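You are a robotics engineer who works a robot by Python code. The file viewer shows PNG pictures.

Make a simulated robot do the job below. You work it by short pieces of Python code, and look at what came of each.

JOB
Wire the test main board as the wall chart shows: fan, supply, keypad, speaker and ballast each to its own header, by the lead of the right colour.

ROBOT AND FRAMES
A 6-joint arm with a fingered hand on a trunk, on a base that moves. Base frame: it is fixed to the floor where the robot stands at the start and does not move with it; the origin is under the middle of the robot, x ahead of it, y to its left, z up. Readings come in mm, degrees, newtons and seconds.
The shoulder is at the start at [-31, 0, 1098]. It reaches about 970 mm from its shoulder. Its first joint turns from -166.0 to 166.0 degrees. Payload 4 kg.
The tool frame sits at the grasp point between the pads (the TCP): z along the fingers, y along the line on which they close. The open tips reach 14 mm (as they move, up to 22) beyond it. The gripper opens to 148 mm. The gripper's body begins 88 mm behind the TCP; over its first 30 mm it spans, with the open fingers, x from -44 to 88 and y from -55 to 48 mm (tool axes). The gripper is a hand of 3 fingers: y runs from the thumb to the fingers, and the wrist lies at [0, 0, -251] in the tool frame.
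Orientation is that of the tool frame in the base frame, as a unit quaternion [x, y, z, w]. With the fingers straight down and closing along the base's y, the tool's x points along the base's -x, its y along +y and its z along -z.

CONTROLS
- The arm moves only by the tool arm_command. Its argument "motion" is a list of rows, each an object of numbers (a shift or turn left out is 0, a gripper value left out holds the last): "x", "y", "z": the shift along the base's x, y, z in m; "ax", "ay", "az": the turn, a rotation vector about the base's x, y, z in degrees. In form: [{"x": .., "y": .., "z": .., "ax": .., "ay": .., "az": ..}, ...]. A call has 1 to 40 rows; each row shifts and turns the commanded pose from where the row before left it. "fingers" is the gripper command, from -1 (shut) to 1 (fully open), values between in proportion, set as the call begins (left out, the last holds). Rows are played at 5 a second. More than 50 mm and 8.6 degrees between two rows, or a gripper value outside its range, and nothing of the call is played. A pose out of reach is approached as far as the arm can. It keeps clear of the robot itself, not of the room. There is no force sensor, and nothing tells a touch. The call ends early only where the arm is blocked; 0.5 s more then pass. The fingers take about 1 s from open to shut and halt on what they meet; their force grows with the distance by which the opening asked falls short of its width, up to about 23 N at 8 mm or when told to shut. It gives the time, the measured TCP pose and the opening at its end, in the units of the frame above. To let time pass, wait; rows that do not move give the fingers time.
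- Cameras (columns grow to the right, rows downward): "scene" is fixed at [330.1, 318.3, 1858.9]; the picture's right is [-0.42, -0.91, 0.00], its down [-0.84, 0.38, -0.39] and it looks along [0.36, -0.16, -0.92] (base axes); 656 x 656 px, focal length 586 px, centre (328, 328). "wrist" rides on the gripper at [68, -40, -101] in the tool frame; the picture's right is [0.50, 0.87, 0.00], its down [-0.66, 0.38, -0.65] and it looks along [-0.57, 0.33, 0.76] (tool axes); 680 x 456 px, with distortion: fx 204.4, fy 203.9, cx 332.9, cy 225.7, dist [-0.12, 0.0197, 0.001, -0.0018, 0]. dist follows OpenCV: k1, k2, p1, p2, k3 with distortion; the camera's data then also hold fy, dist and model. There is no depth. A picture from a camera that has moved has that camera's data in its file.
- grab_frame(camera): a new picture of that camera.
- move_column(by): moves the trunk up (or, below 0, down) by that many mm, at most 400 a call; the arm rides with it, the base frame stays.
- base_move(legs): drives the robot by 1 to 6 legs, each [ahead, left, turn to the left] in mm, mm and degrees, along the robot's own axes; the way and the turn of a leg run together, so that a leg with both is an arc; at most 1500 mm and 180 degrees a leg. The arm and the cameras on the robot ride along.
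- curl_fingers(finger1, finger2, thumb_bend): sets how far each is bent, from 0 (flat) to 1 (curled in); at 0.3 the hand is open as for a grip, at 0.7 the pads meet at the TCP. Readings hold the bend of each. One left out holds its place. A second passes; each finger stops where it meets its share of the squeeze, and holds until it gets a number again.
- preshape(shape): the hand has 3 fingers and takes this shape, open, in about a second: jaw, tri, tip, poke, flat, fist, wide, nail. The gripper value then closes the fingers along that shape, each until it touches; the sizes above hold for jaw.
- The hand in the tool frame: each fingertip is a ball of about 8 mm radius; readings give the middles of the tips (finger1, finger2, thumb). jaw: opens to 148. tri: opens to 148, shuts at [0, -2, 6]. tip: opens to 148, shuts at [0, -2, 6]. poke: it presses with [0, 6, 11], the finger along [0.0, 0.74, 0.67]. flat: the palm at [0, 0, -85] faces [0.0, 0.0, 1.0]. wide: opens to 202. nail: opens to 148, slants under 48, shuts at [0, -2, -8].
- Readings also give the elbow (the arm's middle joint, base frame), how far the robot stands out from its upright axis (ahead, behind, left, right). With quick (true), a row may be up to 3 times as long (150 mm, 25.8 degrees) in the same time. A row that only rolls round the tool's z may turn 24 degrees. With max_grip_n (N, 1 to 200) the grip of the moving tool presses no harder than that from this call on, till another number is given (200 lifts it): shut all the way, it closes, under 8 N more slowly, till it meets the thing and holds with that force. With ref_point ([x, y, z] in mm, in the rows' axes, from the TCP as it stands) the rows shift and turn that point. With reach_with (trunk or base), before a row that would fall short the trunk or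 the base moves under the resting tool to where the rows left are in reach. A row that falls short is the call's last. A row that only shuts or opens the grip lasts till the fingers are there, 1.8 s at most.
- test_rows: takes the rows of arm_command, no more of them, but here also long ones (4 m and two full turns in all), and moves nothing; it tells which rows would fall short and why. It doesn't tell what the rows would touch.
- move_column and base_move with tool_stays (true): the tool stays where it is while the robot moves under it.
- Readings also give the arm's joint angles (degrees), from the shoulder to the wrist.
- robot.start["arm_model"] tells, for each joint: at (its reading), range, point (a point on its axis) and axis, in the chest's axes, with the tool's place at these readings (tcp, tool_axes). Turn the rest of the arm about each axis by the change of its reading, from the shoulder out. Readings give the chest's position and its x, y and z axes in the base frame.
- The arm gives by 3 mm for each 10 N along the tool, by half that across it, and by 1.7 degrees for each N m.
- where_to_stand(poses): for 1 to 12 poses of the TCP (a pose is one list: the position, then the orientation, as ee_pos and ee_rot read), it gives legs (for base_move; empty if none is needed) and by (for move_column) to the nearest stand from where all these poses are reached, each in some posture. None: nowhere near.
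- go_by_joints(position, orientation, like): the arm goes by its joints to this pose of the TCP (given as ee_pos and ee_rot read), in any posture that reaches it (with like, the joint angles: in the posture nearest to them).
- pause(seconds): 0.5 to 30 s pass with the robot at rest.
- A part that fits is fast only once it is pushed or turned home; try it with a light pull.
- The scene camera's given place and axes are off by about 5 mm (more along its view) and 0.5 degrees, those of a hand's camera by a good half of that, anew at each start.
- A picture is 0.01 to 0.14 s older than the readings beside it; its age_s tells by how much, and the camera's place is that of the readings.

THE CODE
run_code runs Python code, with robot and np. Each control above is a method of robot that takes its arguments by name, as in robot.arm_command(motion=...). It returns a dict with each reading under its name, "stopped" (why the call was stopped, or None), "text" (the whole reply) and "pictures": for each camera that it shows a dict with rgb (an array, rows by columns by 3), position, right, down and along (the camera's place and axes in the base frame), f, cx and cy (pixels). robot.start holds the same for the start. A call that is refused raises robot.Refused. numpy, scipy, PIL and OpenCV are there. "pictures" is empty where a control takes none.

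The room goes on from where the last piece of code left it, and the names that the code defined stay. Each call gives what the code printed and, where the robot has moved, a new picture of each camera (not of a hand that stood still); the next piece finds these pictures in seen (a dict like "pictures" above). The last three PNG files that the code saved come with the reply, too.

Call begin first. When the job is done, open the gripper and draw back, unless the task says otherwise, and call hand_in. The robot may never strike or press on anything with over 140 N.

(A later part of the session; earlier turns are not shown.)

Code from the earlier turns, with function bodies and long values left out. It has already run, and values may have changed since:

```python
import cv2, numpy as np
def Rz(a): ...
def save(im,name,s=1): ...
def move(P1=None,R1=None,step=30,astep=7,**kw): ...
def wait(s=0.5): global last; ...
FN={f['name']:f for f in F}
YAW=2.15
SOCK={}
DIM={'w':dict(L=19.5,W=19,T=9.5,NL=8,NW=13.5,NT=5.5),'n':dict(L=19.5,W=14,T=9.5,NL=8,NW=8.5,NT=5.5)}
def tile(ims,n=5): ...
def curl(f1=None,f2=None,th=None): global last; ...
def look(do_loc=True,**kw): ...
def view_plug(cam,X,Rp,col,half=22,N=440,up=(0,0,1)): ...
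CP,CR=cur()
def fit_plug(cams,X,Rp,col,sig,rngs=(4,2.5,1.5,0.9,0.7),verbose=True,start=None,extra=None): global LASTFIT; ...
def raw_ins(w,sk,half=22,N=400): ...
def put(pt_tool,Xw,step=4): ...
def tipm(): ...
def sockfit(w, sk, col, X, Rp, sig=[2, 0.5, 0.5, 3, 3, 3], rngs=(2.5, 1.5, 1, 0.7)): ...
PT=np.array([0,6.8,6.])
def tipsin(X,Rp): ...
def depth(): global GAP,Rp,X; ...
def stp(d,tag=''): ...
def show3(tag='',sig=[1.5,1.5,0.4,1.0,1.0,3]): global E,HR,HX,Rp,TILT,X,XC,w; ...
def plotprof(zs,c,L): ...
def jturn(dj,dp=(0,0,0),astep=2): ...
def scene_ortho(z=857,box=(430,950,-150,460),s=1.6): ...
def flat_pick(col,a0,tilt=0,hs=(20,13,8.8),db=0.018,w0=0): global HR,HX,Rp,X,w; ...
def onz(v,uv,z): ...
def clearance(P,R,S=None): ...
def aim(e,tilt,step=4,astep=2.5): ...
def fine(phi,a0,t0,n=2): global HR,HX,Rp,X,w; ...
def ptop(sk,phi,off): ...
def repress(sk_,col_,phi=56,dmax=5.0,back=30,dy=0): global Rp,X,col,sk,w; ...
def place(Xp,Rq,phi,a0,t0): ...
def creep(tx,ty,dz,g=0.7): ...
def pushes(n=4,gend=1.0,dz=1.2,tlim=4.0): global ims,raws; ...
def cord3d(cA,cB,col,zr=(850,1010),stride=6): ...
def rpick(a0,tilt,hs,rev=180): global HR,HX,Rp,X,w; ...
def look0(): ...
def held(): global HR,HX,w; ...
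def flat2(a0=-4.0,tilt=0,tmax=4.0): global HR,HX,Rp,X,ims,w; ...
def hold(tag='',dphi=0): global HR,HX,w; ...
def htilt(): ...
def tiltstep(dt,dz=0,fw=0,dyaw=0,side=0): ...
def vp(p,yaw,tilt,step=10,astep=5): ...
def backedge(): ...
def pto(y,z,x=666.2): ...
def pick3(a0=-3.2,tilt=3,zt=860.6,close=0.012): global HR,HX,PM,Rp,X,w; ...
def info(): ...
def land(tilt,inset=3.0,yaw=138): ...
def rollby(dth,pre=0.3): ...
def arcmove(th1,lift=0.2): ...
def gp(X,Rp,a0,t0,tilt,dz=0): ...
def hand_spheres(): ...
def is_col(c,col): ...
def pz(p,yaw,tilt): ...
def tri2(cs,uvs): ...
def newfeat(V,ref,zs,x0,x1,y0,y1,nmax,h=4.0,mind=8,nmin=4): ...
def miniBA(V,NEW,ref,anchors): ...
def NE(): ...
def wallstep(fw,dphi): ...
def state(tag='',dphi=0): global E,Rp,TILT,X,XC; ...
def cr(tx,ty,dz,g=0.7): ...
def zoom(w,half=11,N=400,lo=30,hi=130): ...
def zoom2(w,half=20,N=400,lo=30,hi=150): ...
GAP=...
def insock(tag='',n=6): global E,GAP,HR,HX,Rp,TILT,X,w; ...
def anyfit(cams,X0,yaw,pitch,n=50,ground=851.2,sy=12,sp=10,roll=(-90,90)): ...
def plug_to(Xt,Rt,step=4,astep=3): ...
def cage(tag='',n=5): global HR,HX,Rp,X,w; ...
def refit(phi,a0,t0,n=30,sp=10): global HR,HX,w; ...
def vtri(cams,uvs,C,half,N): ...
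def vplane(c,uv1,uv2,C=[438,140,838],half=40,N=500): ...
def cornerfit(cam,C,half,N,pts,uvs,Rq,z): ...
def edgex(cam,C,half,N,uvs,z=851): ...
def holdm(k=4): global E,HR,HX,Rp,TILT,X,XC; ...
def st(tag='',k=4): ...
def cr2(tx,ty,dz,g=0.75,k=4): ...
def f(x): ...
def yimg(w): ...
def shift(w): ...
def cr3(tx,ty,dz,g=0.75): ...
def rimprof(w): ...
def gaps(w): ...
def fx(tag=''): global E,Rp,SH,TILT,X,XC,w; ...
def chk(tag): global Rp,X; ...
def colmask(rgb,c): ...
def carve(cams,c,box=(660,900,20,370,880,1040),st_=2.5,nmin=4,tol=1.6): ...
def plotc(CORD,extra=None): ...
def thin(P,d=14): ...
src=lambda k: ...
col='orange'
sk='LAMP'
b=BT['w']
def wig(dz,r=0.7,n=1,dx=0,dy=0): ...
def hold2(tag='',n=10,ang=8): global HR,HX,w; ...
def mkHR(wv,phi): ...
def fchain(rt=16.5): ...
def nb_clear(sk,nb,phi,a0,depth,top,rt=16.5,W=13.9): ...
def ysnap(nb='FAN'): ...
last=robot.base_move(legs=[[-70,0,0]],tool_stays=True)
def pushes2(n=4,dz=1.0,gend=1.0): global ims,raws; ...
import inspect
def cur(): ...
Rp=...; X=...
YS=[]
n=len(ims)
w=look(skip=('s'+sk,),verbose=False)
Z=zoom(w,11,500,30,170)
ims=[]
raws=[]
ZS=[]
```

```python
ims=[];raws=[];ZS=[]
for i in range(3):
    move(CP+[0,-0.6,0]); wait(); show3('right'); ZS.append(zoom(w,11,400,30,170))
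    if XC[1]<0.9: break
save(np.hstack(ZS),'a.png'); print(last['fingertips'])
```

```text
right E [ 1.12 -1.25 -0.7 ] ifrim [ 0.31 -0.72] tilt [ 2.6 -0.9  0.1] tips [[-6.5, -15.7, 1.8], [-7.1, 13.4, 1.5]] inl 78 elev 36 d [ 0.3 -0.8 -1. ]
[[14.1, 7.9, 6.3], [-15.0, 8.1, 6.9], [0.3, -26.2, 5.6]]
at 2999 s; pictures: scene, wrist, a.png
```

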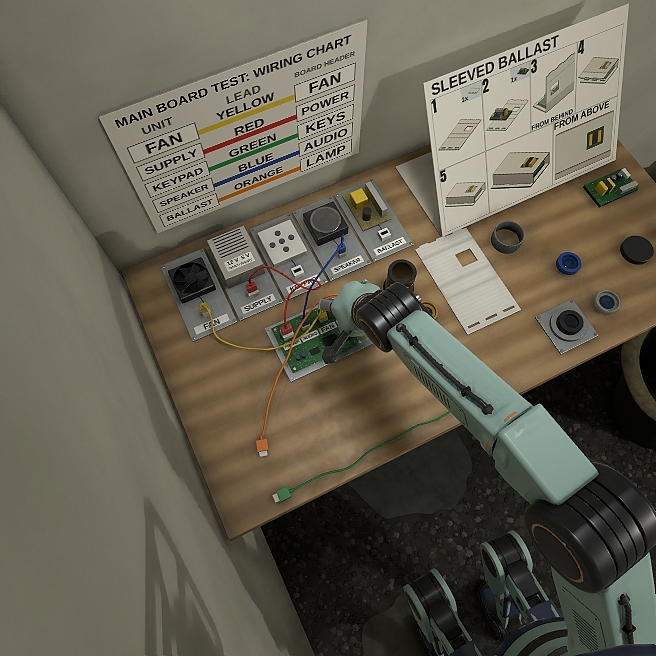

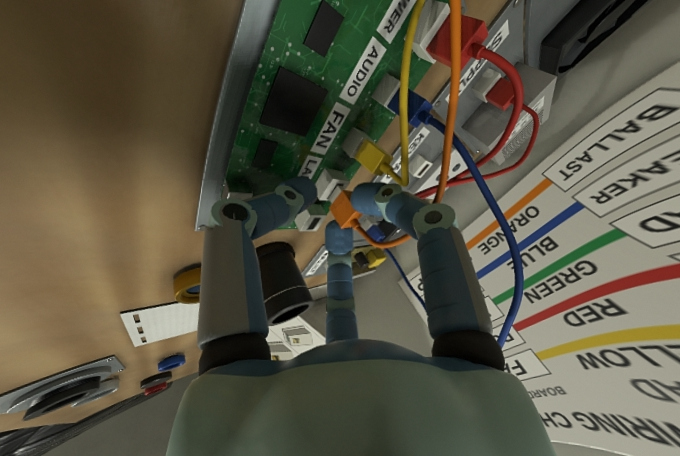

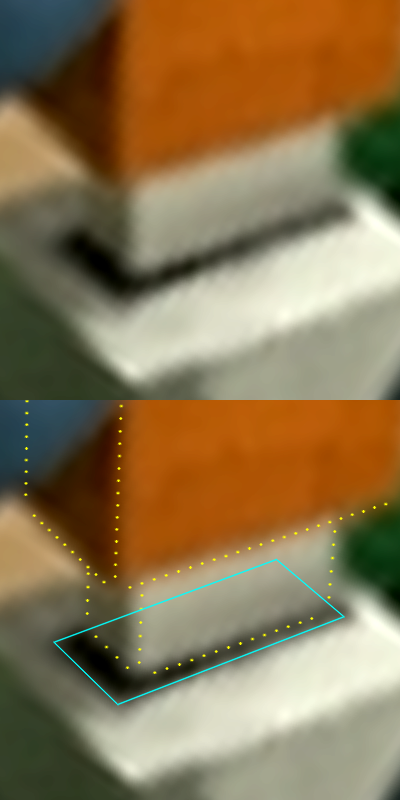

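```python
ims=[];raws=[];ZS=[]
for i in range(3):
    move(CP+[0,0.1,-0.9]); wait(); show3('down'); ZS.append(zoom(w,11,400,30,170))
    if np.abs(np.array(tipsin(X,Rp))[:,2]).max()>2.8 or np.abs(TILT).max()>4.5: break
save(np.hstack(ZS),'a.png'); print(last['fingertips'])
```

```text
down E [ 1.19 -1.33 -1.21] ifrim [-0.21 -0.41] tilt [ 2.6 -1.   0.1] tips [[-6.4, -15.8, 1.9], [-7.1, 13.3, 1.6]] inl 76 elev 36 d [ 0.2 -0.9 -0.6]
down E [ 0.8  -1.38 -1.54] ifrim [-1.01 -0.2 ] tilt [ 1.5 -2.2  0.1] tips [[-6.5, -15.7, 2.0], [-6.6, 13.4, 1.7]] inl 71 elev 35 d [-0.8 -0.7 -0.3]
down E [ 1.12 -0.32 -2.53] ifrim [-1.83  1.6 ] tilt [-0.3 -2.7  0.1] tips [[-6.6, -16.3, 1.9], [-6.2, 12.8, 2.9]] inl 67 elev 36 d [-0.7  0.3  0.6]
[[15.5, 7.1, 7.7], [-13.6, 6.4, 7.2], [0.3, -26.2, 5.6]]
at 3002 s; pictures: scene, wrist, a.png
```

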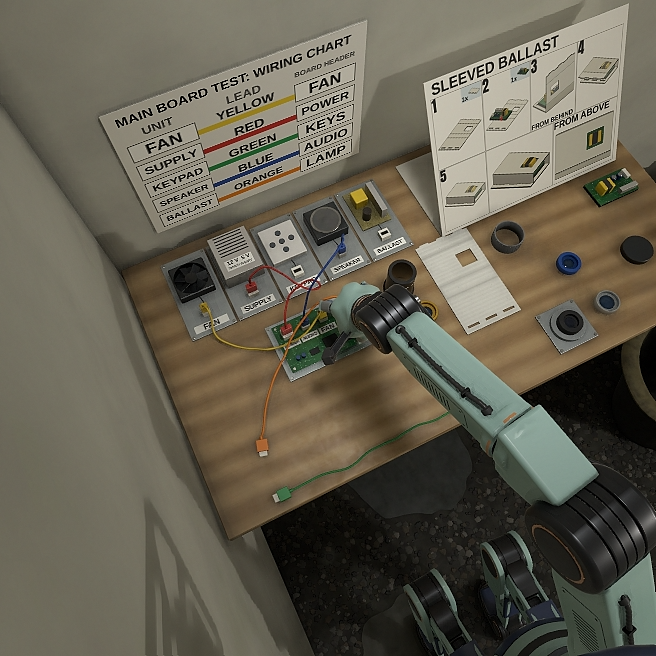

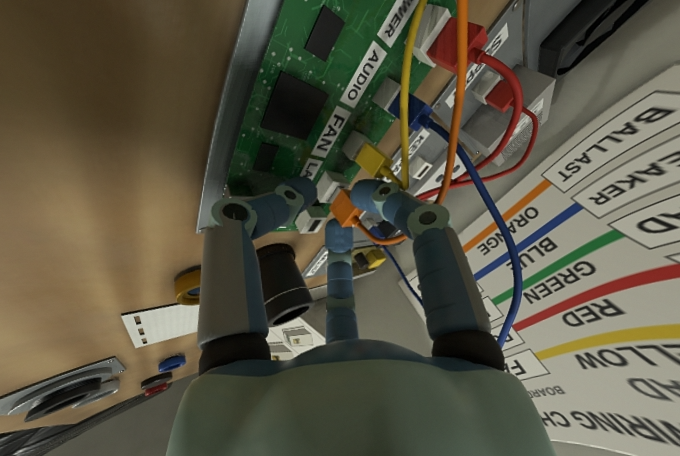

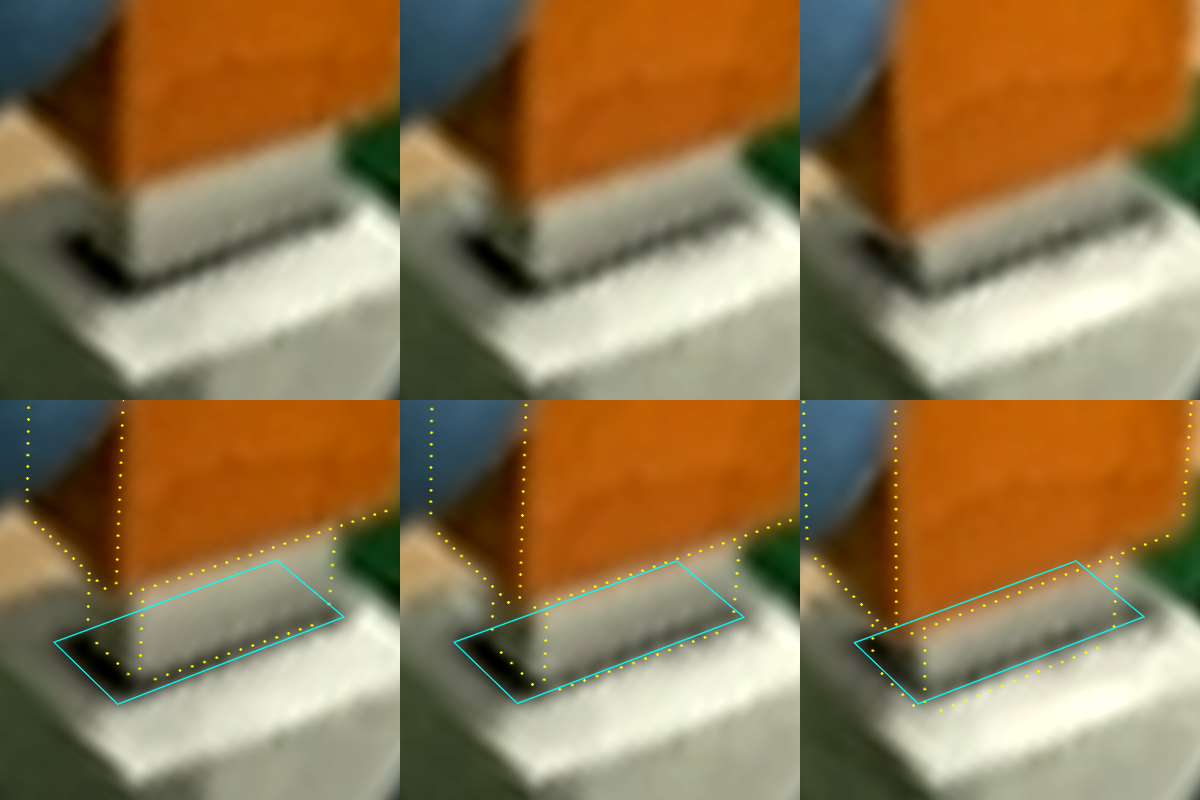

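```python
depth(); pushes2(3)
```

```text
gap 5.94 tilt [-1.6 -3.  -0.1] tips [[-6.1, -15.4, 0.9], [-5.0, 13.7, 1.9]] inl 68
push E [ 1.31 -0.46 -2.59] ifrim [-1.71  1.51] tilt [-0.5 -1.9 -0.1] tips [[-6.4, -16.2, 1.9], [-5.9, 12.9, 2.9]] inl 69 elev 36 d [-0.6  0.2  1.4]
   gap 5.88 tilt [-1.4 -1.7 -0.3] tips [[-5.8, -15.3, 1.0], [-4.8, 13.8, 1.8]] inl 69
       [[15.5, 7.1, 7.7], [-13.6, 6.4, 7.2], [0.3, -26.2, 5.6]]
push E [ 1.43 -0.61 -3.3 ] ifrim [-2.4   1.89] tilt [-0.7 -0.5 -0.2] tips [[-6.3, -16.1, 2.0], [-5.7, 13.0, 2.8]] inl 61 elev 36 d [-0.1  0.1  1.6]
   gap 5.20 tilt [-1.2 -0.  -0.1] tips [[-5.6, -15.3, 0.8], [-4.7, 13.8, 1.7]] inl 67
       [[15.5, 7.1, 7.7], [-13.6, 6.4, 7.2], [0.3, -26.2, 5.6]]
push E [ 1.07 -0.83 -3.66] ifrim [-3.29  2.  ] tilt [ 0.4  0.6 -0.5] tips [[-4.8, -15.3, 1.0], [-4.7, 14.1, 1.9]] inl 71 elev 35 d [-0.3 -1.  -0.7]
   gap 4.72 tilt [ 0.7  0.8 -0.2] tips [[-4.1, -14.7, -0.1], [-4.1, 14.7, 1.0]] inl 73
       [[15.2, 9.1, 6.8], [-14.2, 8.1, 6.2], [0.3, -26.2, 5.6]]
at 3005 s; pictures: scene, wrist, a.png
```

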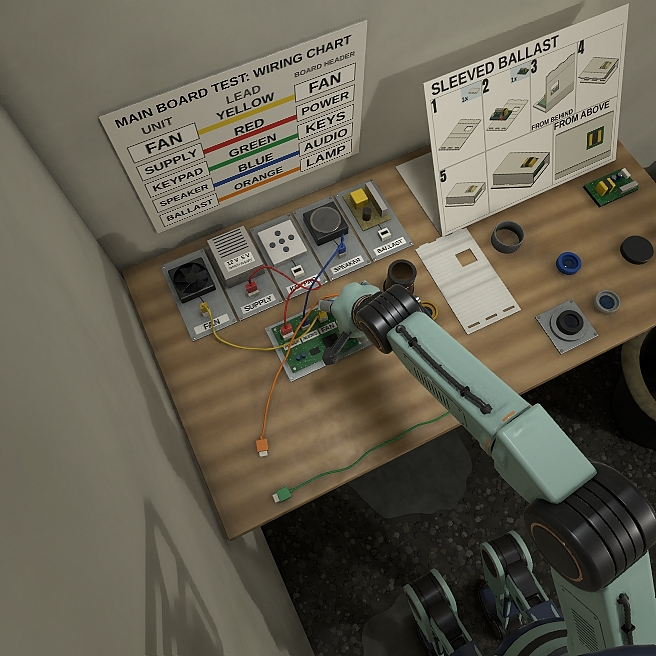

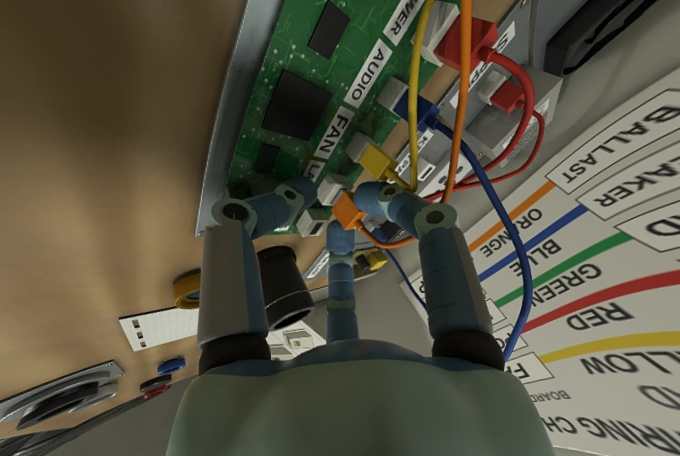

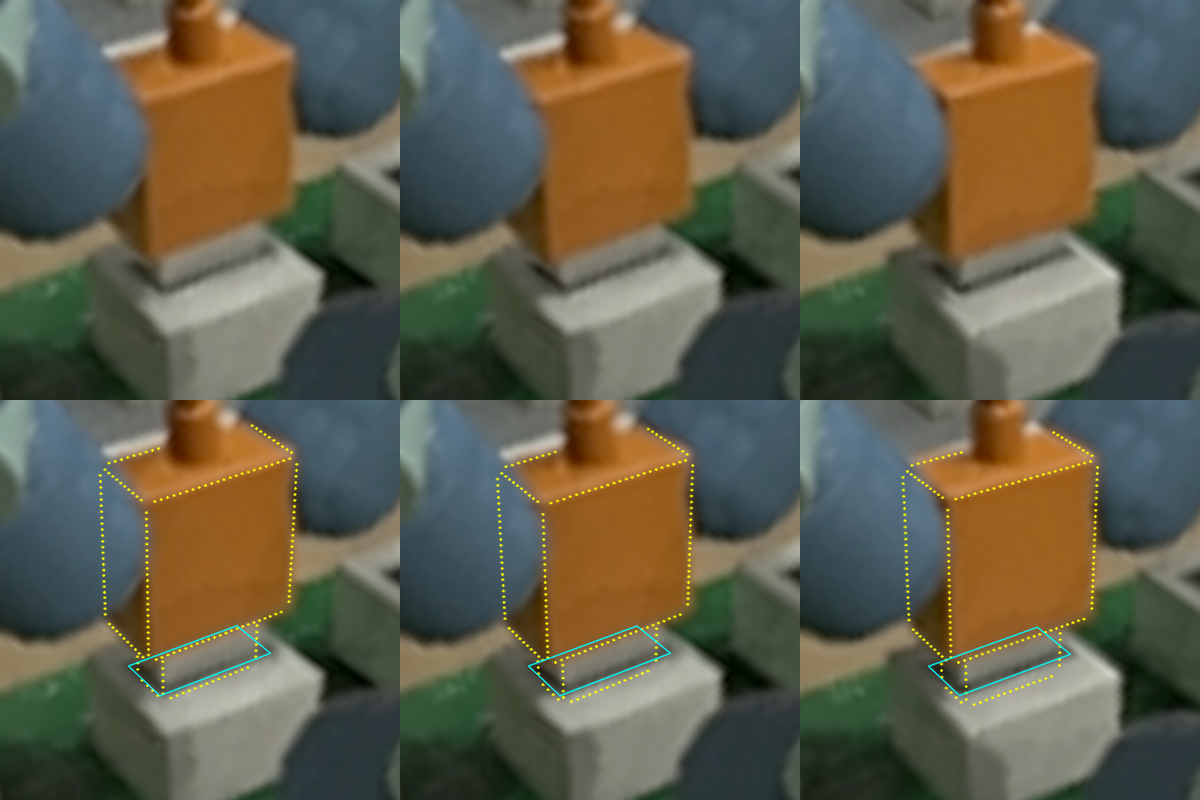

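```python
pushes2(3)
```

```text
push E [ 1.06 -0.97 -3.84] ifrim [-3.51  2.01] tilt [ 0.9  0.5 -1. ] tips [[-5.4, -15.7, 2.1], [-5.5, 15.0, 2.0]] inl 75 elev 35 d [-0.5 -0.8  0.2]
   gap 4.60 tilt [ 1.4  0.1 -0.4] tips [[-4.6, -15.0, 0.8], [-4.9, 15.7, 1.1]] inl 70
       [[15.1, 8.6, 5.7], [-15.6, 8.2, 5.6], [0.3, -26.2, 5.6]]
push E [ 1.32 -1.14 -4.01] ifrim [-3.47  1.98] tilt [ 1.3  0.8 -1.3] tips [[-5.2, -15.9, 2.2], [-5.5, 14.8, 2.0]] inl 72 elev 35 d [-0.1 -1.1  0.9]
   gap 4.58 tilt [ 1.8  0.6 -0.3] tips [[-4.2, -15.0, 0.6], [-4.8, 15.7, 0.9]] inl 67
       [[15.1, 8.6, 5.7], [-15.6, 8.2, 5.6], [0.3, -26.2, 5.6]]
push E [ 1.44 -1.2  -4.22] ifrim [-3.7  2.2] tilt [-2.5  1.1 -1.3] tips [[-0.5, -15.3, 1.8], [0.4, 14.0, 2.1]] inl 56 elev 34 d [ 0.1 -0.5 -0.4]
   gap 4.75 tilt [-3.6 -0.2 -2.8] tips [[0.5, -13.9, 0.3], [2.0, 15.3, -0.2]] inl 61
       [[15.0, 6.9, 8.9], [-14.3, 6.6, 7.9], [0.3, -26.2, 5.6]]
at 3008 s; pictures: scene, wrist, a.png
```

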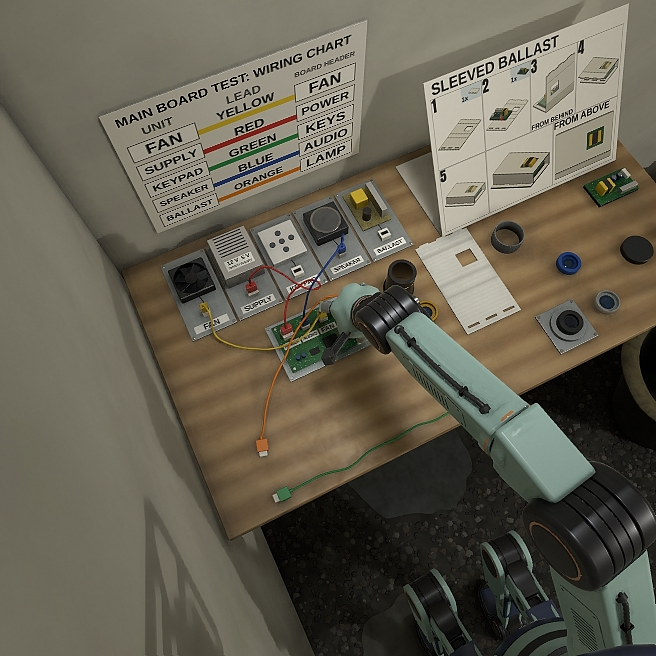

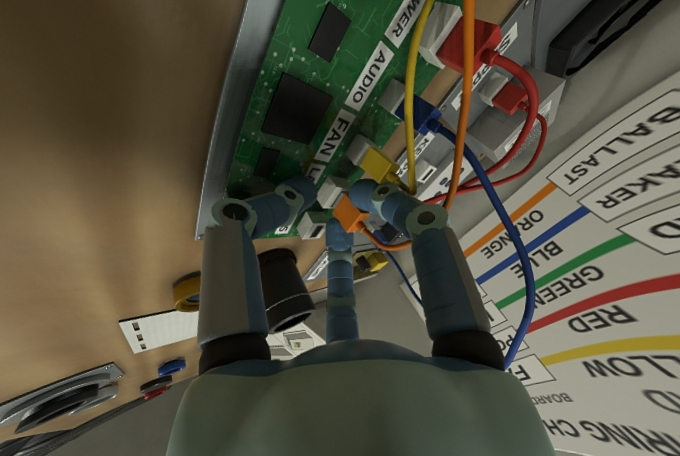

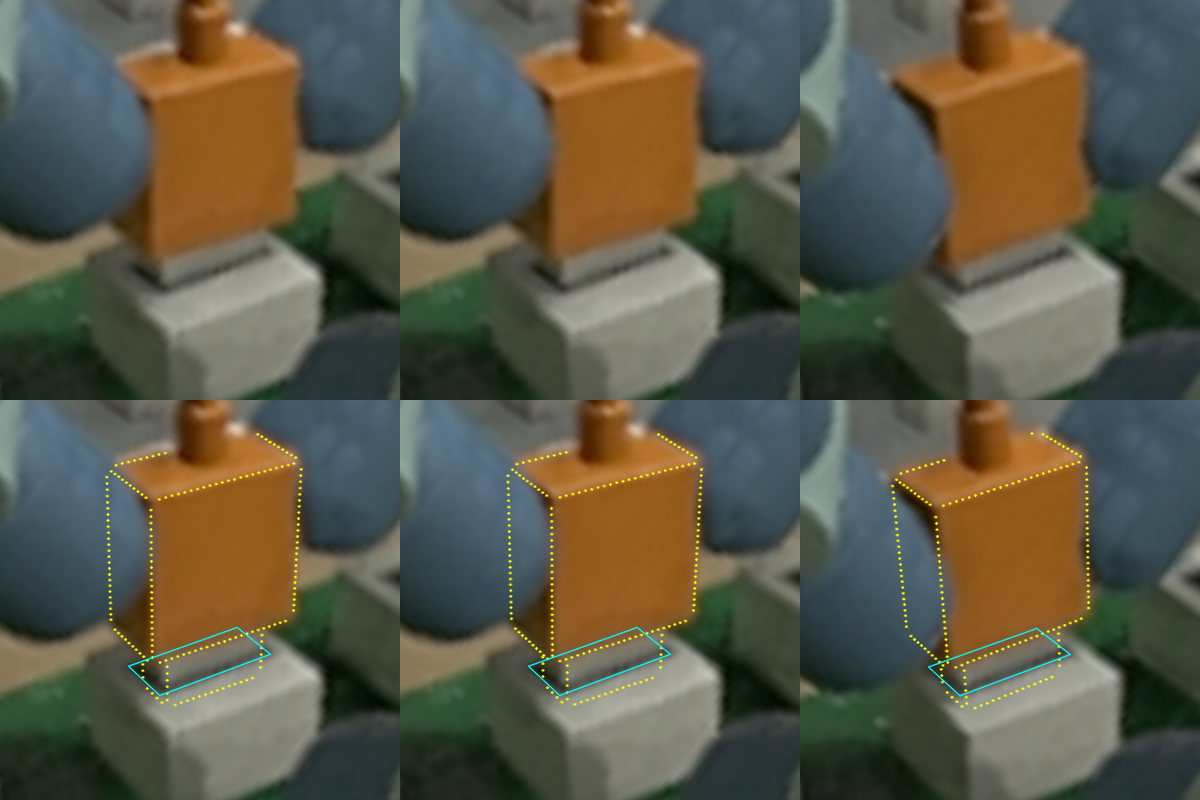

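```python
ims=[];raws=[];YS=[]
move(CP+[0,-0.6,0.3]); wait(); show3('straighten'); depth(); ysnap()
curl(b-0.003,b-0.003); wait(); w=look(skip=('s'+sk,),verbose=False); X,Rp,gap,a=sockfit(w,sk,col,X,Rp,sig=[2,1,1,4,4,4]); print('gap',gap,a,tipsin(X,Rp),LASTFIT['inl'],last['fingertips']); ysnap()
save(tile([raws[0],raw_ins(w,sk,22),YS[0],YS[1]],4),'a.png')
```

```text
straighten E [ 1.78 -1.49 -4.38] ifrim [-3.53  2.01] tilt [-0.7  1.6 -1.3] tips [[-2.2, -15.0, 1.7], [-1.3, 13.8, 2.8]] inl 60 elev 35 d [ 0.8 -0.6 -0.8]
   gap 4.71 tilt [-0.5  0.7 -0.7] tips [[-0.8, -13.6, -0.5], [-0.0, 15.2, 0.9]] inl 65
gap 4.823935012701963 [ 3.46 -1.16 -0.2 ] [[2.6, -16.6, -0.1], [-0.0, 16.8, -1.5]] 83 [[17.0, 6.7, 7.2], [-16.5, 8.4, 7.1], [0.3, -26.2, 5.6]]
at 3011 s; pictures: scene, wrist, a.png
```

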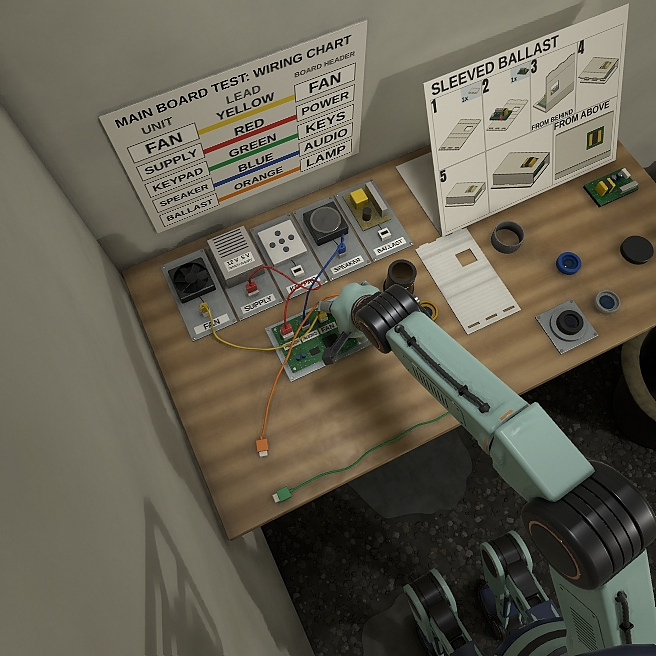

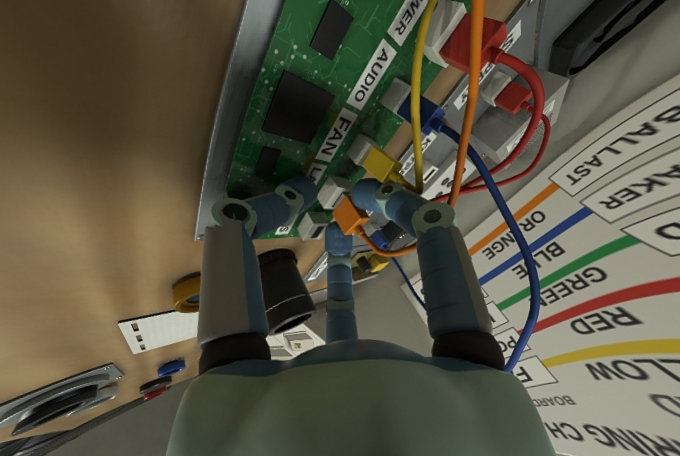

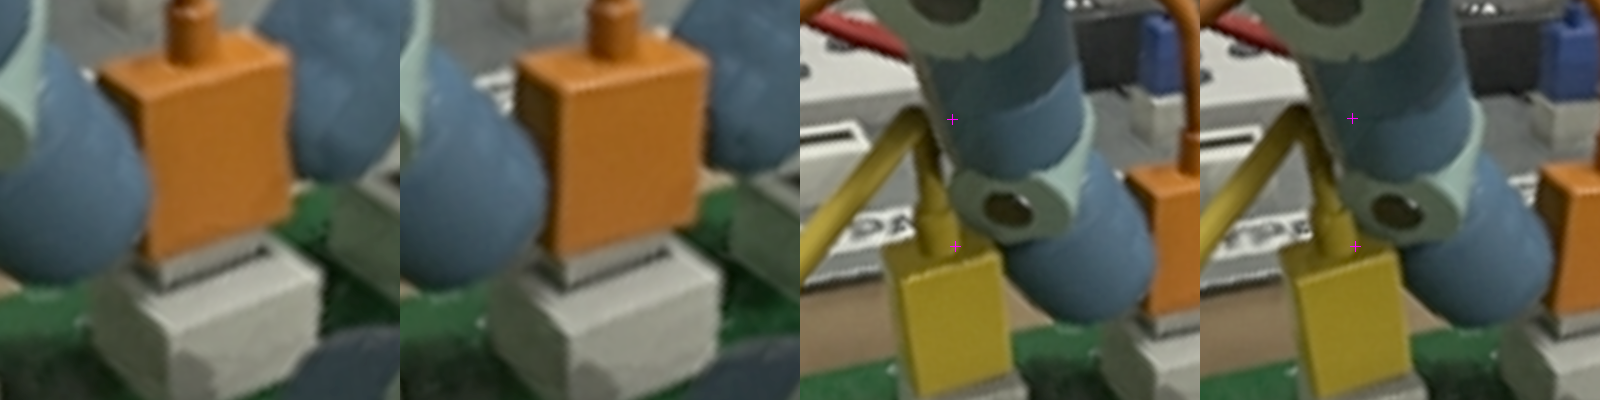

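```python
ims=[];YS=[]
for dz in (2.5,3,4,5):
    move(CP+[0,0,dz],step=2.5); wait(); w=look(skip=('s'+sk,),verbose=False); X,Rp,gap,a=sockfit(w,sk,col,X,Rp,sig=[2,1,1,4,4,4]); print('gap %.2f'%gap,a.round(1),tipsin(X,Rp),LASTFIT['inl'],last['fingertips'][:2]); ysnap(); ims.append(raw_ins(w,sk,22))
    if gap>5.4: break
n=len(ims); save(np.vstack([tile(ims,n),tile(YS,n)]),'a.png')
```

```text
gap 4.61 [ 2.1 -0.   0.1] [[-0.2, -17.3, -0.5], [-3.4, 16.9, -0.8]] 96 [[17.8, 6.8, 8.8], [-16.5, 8.4, 7.1]]
gap 4.63 [-2.5  0.2 -0.3] [[-3.5, -15.5, -0.5], [-5.6, 16.9, -0.0]] 71 [[16.2, 7.5, 9.5], [-16.0, 9.1, 6.0]]
gap 4.88 [ 1.1 -1.2  1. ] [[-6.6, -17.3, 0.1], [-8.4, 17.7, 0.3]] 85 [[17.6, 6.7, 8.0], [-17.4, 7.8, 7.0]]
gap 4.74 [ 0.9 -1.1  1.3] [[-11.5, -17.7, -0.4], [-14.7, 17.5, -0.2]] 88 [[18.1, 7.0, 8.4], [-17.1, 9.1, 6.2]]
at 3017 s; pictures: scene, wrist, a.png
```

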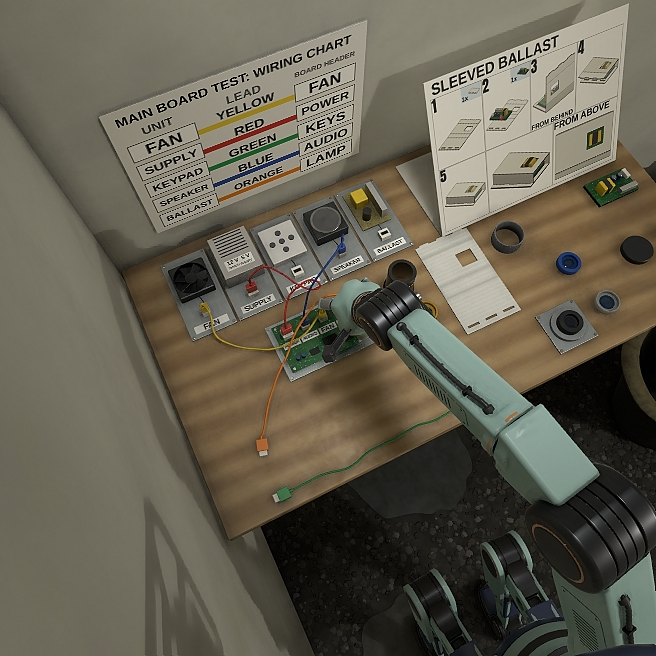

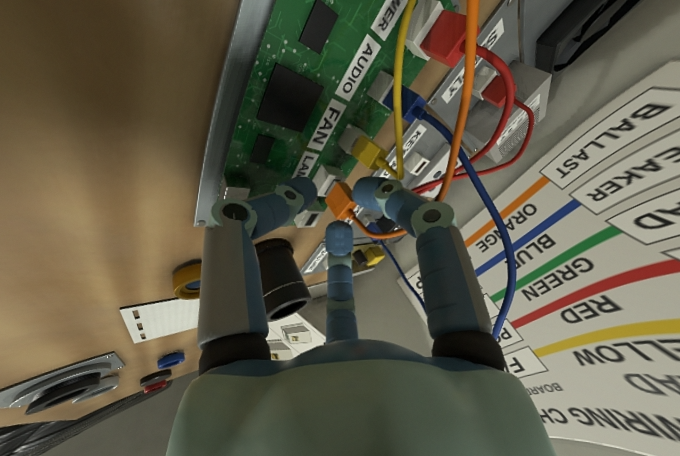

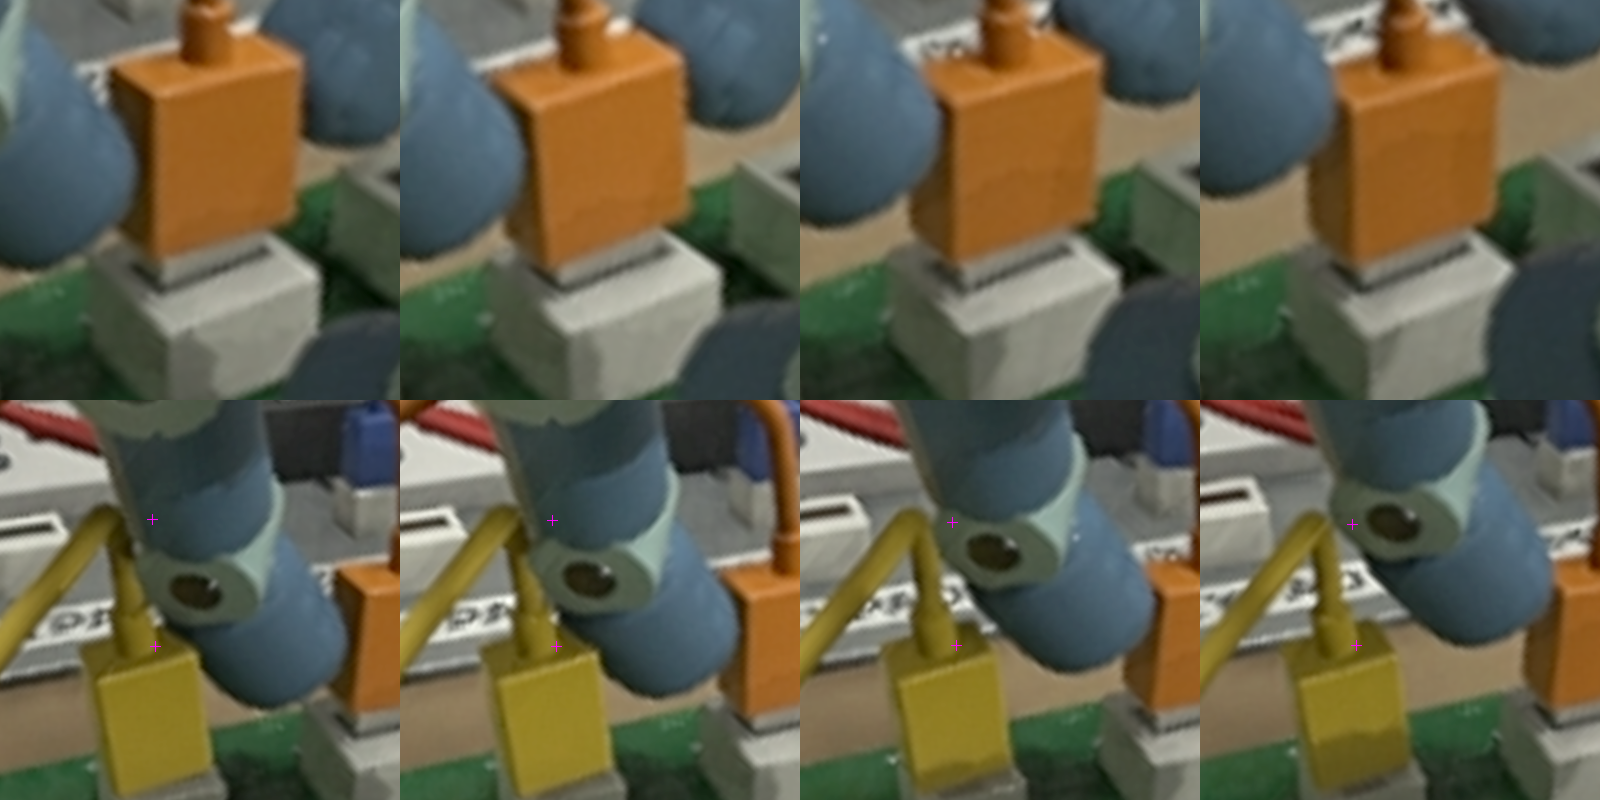

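```python
FN['s'+sk]['off']=True
def press_home(sk,col,nmax=10,bb=0.688,dx=-0.5,dmax=3.2,bo=0.64):
    global w,X,Rp,ims
    ims=[]; top=X-Rp[:,0]*10; top[:2]=0.5*(top[:2]+SOCK[sk][:2])
    z=(w['TP']+w['TR']@PT)[2]
    if z<top[2]+8: move(CP+[0,0,top[2]+10-z],step=5); wait(); w=look(verbose=False)
    for i in range(2): put(PT,top+[dx,0,10.0]); w=look(verbose=False)
    curl(bb,bb,0.6); wait(); w=look(verbose=False); ims.append(raw_ins(w,sk,28)); d0=w['d'][2]
    print(last['bend'],last['fingertips'][:2],(w['TP']+w['TR']@tipm()-top).round(1))
    for i in range(nmax):
        move(CP+[0,0,-1.5]); wait(); w=look(verbose=False,skip=('s'+sk,)); X,Rp,gap,a=sockfit(w,sk,col,X,Rp,sig=[2,1,1,3,3,3]); ims.append(raw_ins(w,sk,28))
        print('gap %.2f'%gap,'tilt',a.round(1),'inl',LASTFIT['inl'],'d',w['d'][:3].round(1),last['fingertips'][:2])
        if w['d'][2]-d0>dmax or np.abs(a).max()>9: break
    move(CP+[0,0,9],step=4); curl(bo,bo,0.6); wait(); w=look(verbose=False); X,Rp,gap,a=sockfit(w,sk,col,X,Rp,sig=[2,1,1,3,3,3]); ims.append(raw_ins(w,sk,28)); print('released: gap %.2f'%gap,a.round(1))
    save(tile(ims,4),'a.png')
press_home(sk,col,dmax=5.5)
```

```text
[0.68, 0.68, 0.6] [[10.0, 6.3, 5.9], [-9.3, 4.7, 5.9]] [-1.6  0.8  9. ]
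gap 4.50 tilt [-3.7  2.1  3. ] inl 76 d [-0.7 -0.4 -0.2] [[10.0, 6.3, 5.9], [-10.4, 6.0, 6.5]]
gap 4.16 tilt [-6.3  6.1  2.1] inl 70 d [-1.3 -0.3  1.8] [[13.0, 3.5, 7.7], [-7.5, 6.2, 6.5]]
off by [-2.4  1.1  4.2  0.1 -0.5 -0. ]
gap 3.87 tilt [-5.9  7.9  2. ] inl 76 d [-1.2  0.3  2.9] [[11.3, 5.0, 7.9], [-8.5, 7.1, 6.4]]
off by [ 0.   0.4  5.   0.1 -0.5 -0. ]
gap 3.81 tilt [-3.9  7.7  1.6] inl 76 d [-0.2  0.2  0.7] [[12.3, 10.7, 7.3], [-12.9, 6.2, 6.0]]
gap 2.27 tilt [-6.2  7.9  3.9] inl 18 d [-1.   2.3  1.5] [[16.2, 2.0, 9.2], [-12.1, 4.9, 6.6]]
off by [ 0.2  1.6  3.9  0.3 -0.4 -0. ]
gap 1.17 tilt [-10.8  10.4   7.6] inl 29 d [-1.   2.7  2.6] [[15.9, 3.2, 9.3], [-10.6, 6.4, 6.2]]
released: gap 6.08 [-9.   4.2  3.1]
at 3041 s; pictures: scene, wrist, a.png
```

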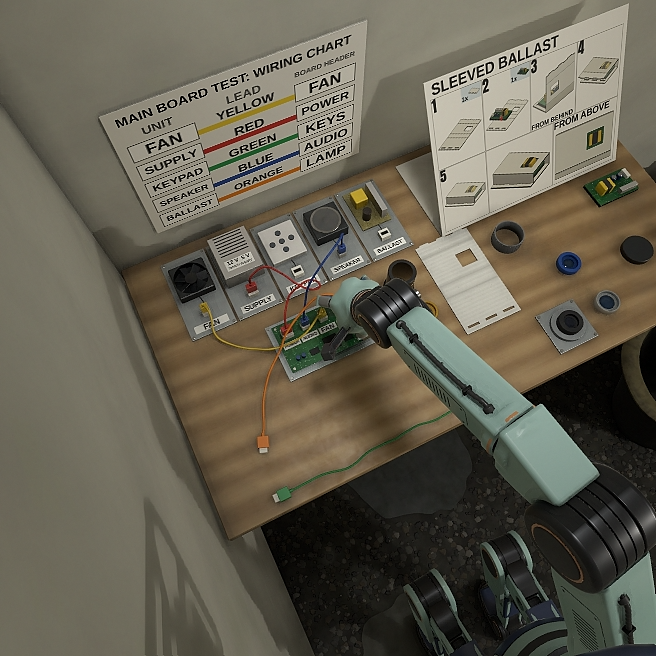

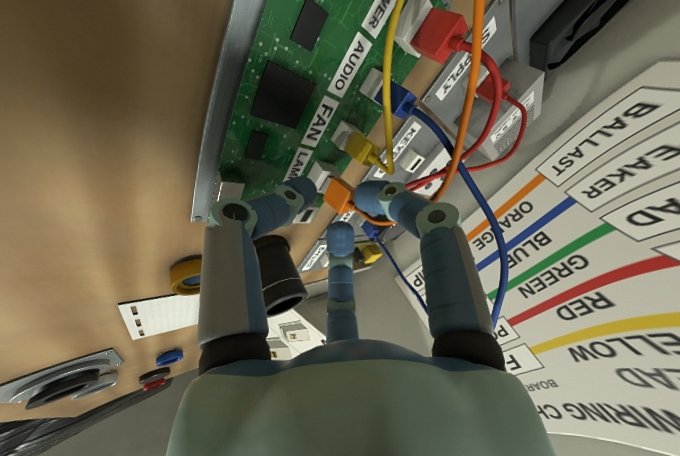

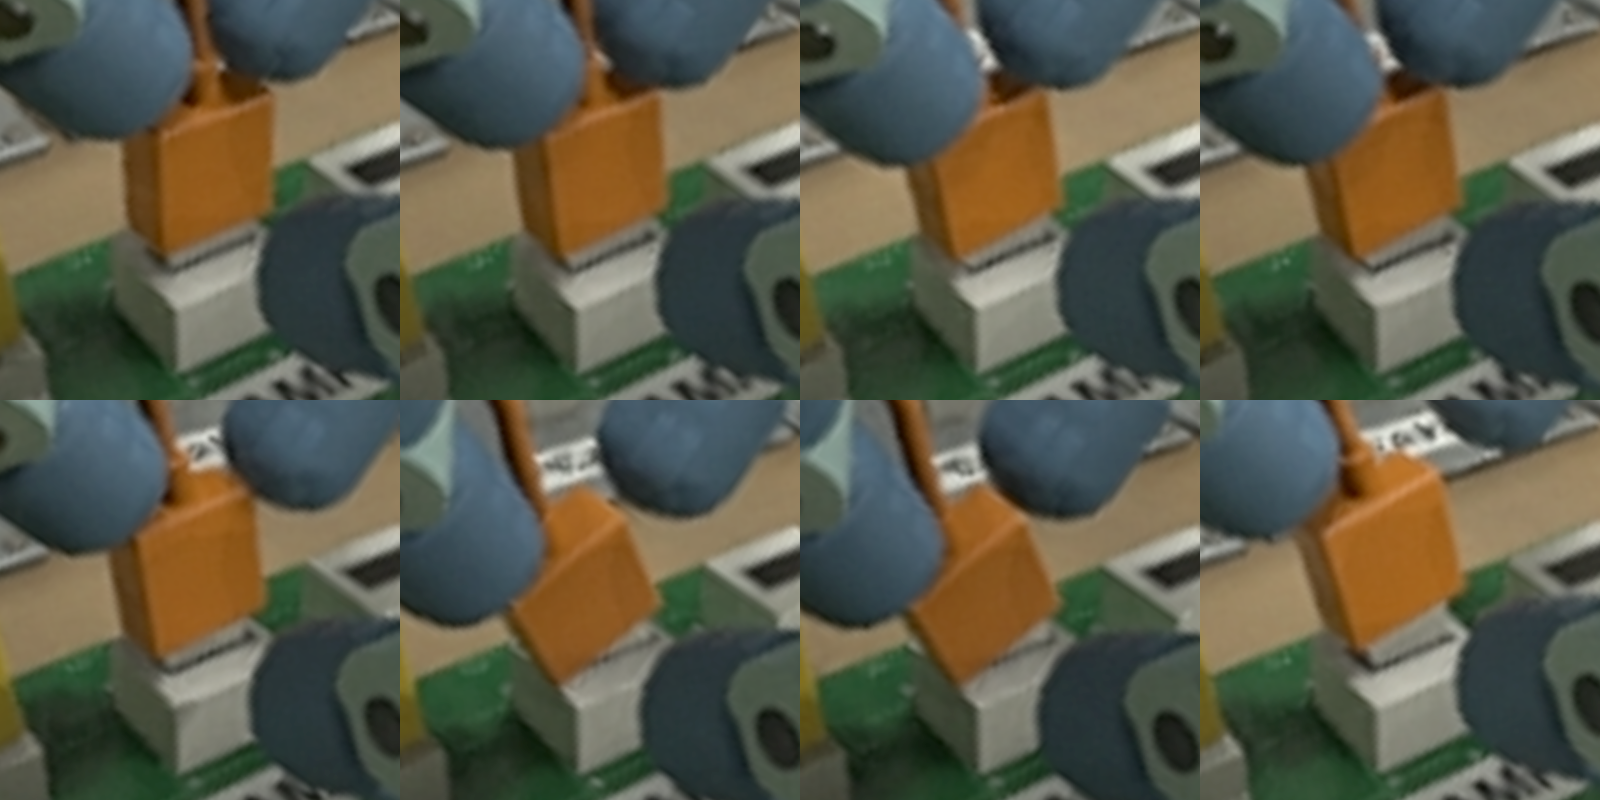

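```python
wait(); w=look(skip=('s'+sk,),verbose=False)
X,Rp,gap,a=sockfit(w,sk,col,X,Rp,sig=[2,2,2,6,6,6]); print('gap %.2f'%gap,a.round(1),tipsin(X,Rp),LASTFIT['inl'],last['fingertips'],w['d'])
print((w['TP']+np.array(last['fingertips'])@w['TR'].T-SOCK[sk]).round(1), (X-SOCK[sk]).round(1))
save(view_plug(w['cam'],X,Rp,col,45,600),'a.png')
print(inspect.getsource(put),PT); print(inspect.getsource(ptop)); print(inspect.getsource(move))
```

```text
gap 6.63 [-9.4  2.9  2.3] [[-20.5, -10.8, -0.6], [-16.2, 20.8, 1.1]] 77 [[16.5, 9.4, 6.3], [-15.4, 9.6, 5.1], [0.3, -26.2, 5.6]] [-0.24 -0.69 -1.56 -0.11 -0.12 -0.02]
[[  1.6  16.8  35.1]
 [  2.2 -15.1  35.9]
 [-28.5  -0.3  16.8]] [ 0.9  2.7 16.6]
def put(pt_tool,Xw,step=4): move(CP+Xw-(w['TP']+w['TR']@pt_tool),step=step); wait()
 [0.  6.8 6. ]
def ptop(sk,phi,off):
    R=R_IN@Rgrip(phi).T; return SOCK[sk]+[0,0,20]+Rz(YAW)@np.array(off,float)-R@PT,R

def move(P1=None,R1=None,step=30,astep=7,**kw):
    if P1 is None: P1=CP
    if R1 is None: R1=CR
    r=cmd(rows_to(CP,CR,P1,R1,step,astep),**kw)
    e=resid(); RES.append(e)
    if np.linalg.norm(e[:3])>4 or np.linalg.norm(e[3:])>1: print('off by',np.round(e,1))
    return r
at 3042 s; pictures: scene, wrist, a.png
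```

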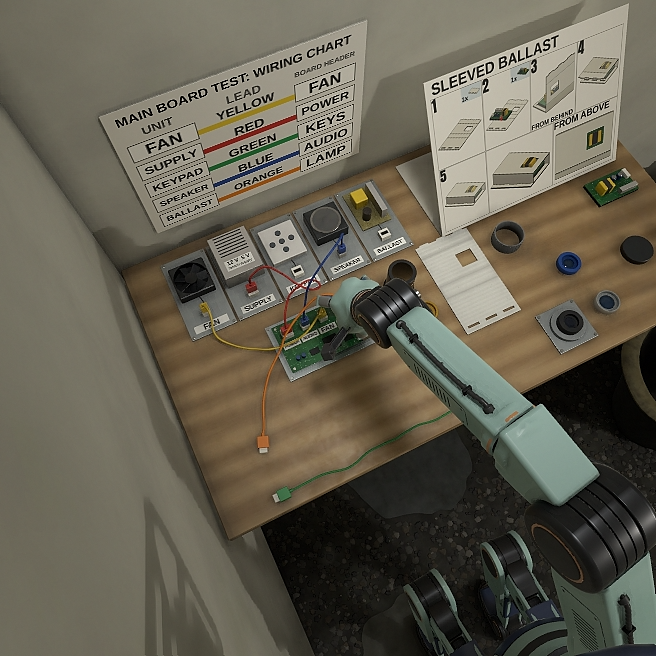

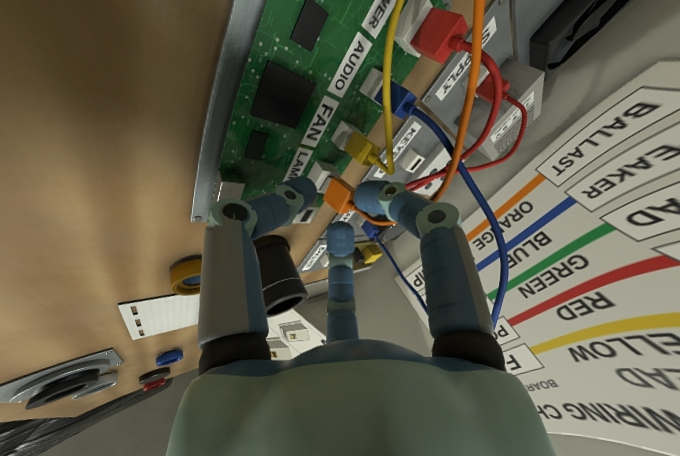

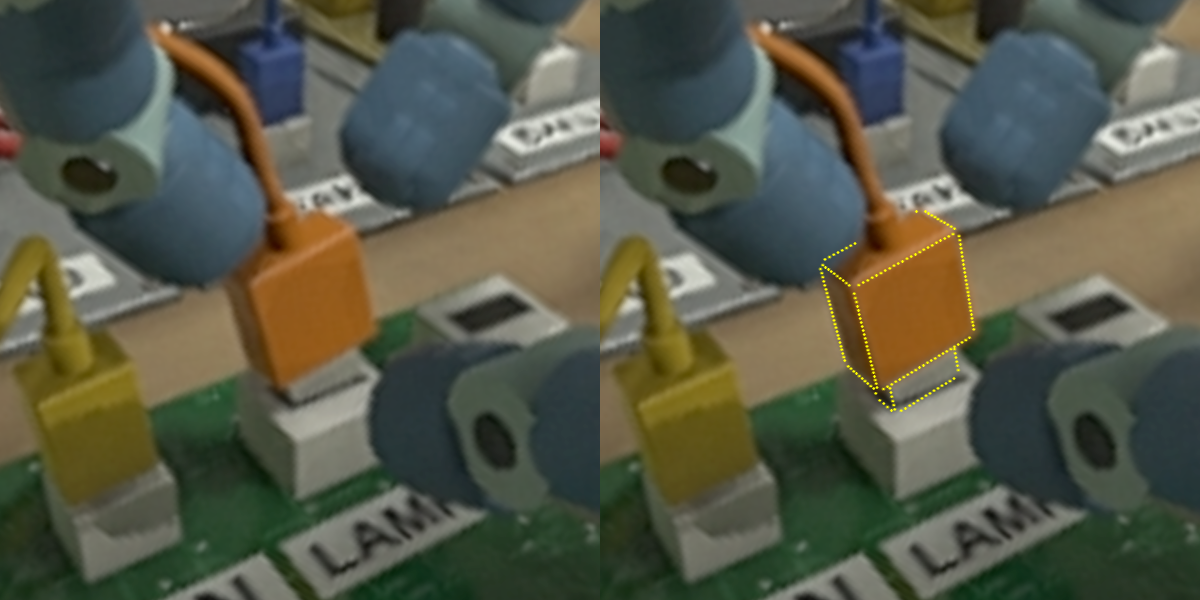

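```python
ims=[]
def st(tag=''):
    global w,X,Rp,GAP,A_
    w=look(skip=('s'+sk,),verbose=False); X,Rp,GAP,A_=sockfit(w,sk,col,X,Rp,sig=[2,2,2,5,5,4])
    T=(w['TP']+np.array(last['fingertips'][:2])@w['TR'].T-SOCK[sk])@Rz(YAW)
    print(tag,'gap %.2f'%GAP,'tilt',A_.round(1),'inl',LASTFIT['inl'],'tips@sock',T.round(1).tolist(),'in plug',tipsin(X,Rp),'d',w['d'][:3].round(1)); ims.append(raw_ins(w,sk,30)); return T
for bb in (0.655,0.67,0.685):
    curl(bb,bb); T=st('%.3f'%bb)
    m=T.mean(0); move(CP+Rz(YAW)@[np.clip(1.8-m[0],-2,2),np.clip(0.3-m[1],-1,1),np.clip(35.3-m[2],-1,1.5)]); wait(); st('  re')
    if GAP>7.6 or np.abs(A_).max()>13: break
save(tile(ims,3),'a.png')
```

```text
0.655 gap 6.73 tilt [-8.4  2.9  2.1] inl 82 tips@sock [[2.2, 16.7, 35.1], [1.7, -14.4, 34.9]] in plug [[-20.4, -11.6, -0.7], [-15.6, 19.1, 0.8]] d [-0.2 -0.7 -1.5]
  re gap 6.79 tilt [-8.   2.7  2.2] inl 84 tips@sock [[2.2, 16.7, 36.0], [1.7, -14.4, 35.8]] in plug [[-21.1, -11.6, -0.8], [-16.6, 19.1, 0.8]] d [-0.1  0.2 -0.9]
0.670 gap 7.21 tilt [-4.   1.4  3.9] inl 79 tips@sock [[0.6, 12.6, 34.5], [-0.5, -11.7, 35.2]] in plug [[-18.1, -10.3, -0.5], [-17.0, 13.8, 2.2]] d [-0.1  0.3 -0.7]
  re gap 7.30 tilt [-3.8  4.2  3.4] inl 77 tips@sock [[1.1, 12.1, 35.3], [1.2, -11.4, 35.3]] in plug [[-18.7, -10.0, 0.9], [-17.1, 13.4, 2.2]] d [-0.1  0.7 -1. ]
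0.685 gap 6.44 tilt [-1.1  8.1  3.1] inl 82 tips@sock [[1.1, 11.8, 34.8], [1.1, -9.8, 34.6]] in plug [[-18.2, -11.8, 3.1], [-17.7, 9.8, 4.2]] d [-0.   0.5 -0.8]
  re gap 6.67 tilt [4.8 8.8 4.5] inl 87 tips@sock [[1.5, 8.4, 36.4], [2.3, -10.7, 35.1]] in plug [[-18.4, -12.2, 3.1], [-18.9, 7.0, 3.7]] d [-0.4  0.1 -0.8]
at 3048 s; pictures: scene, wrist, a.png
```

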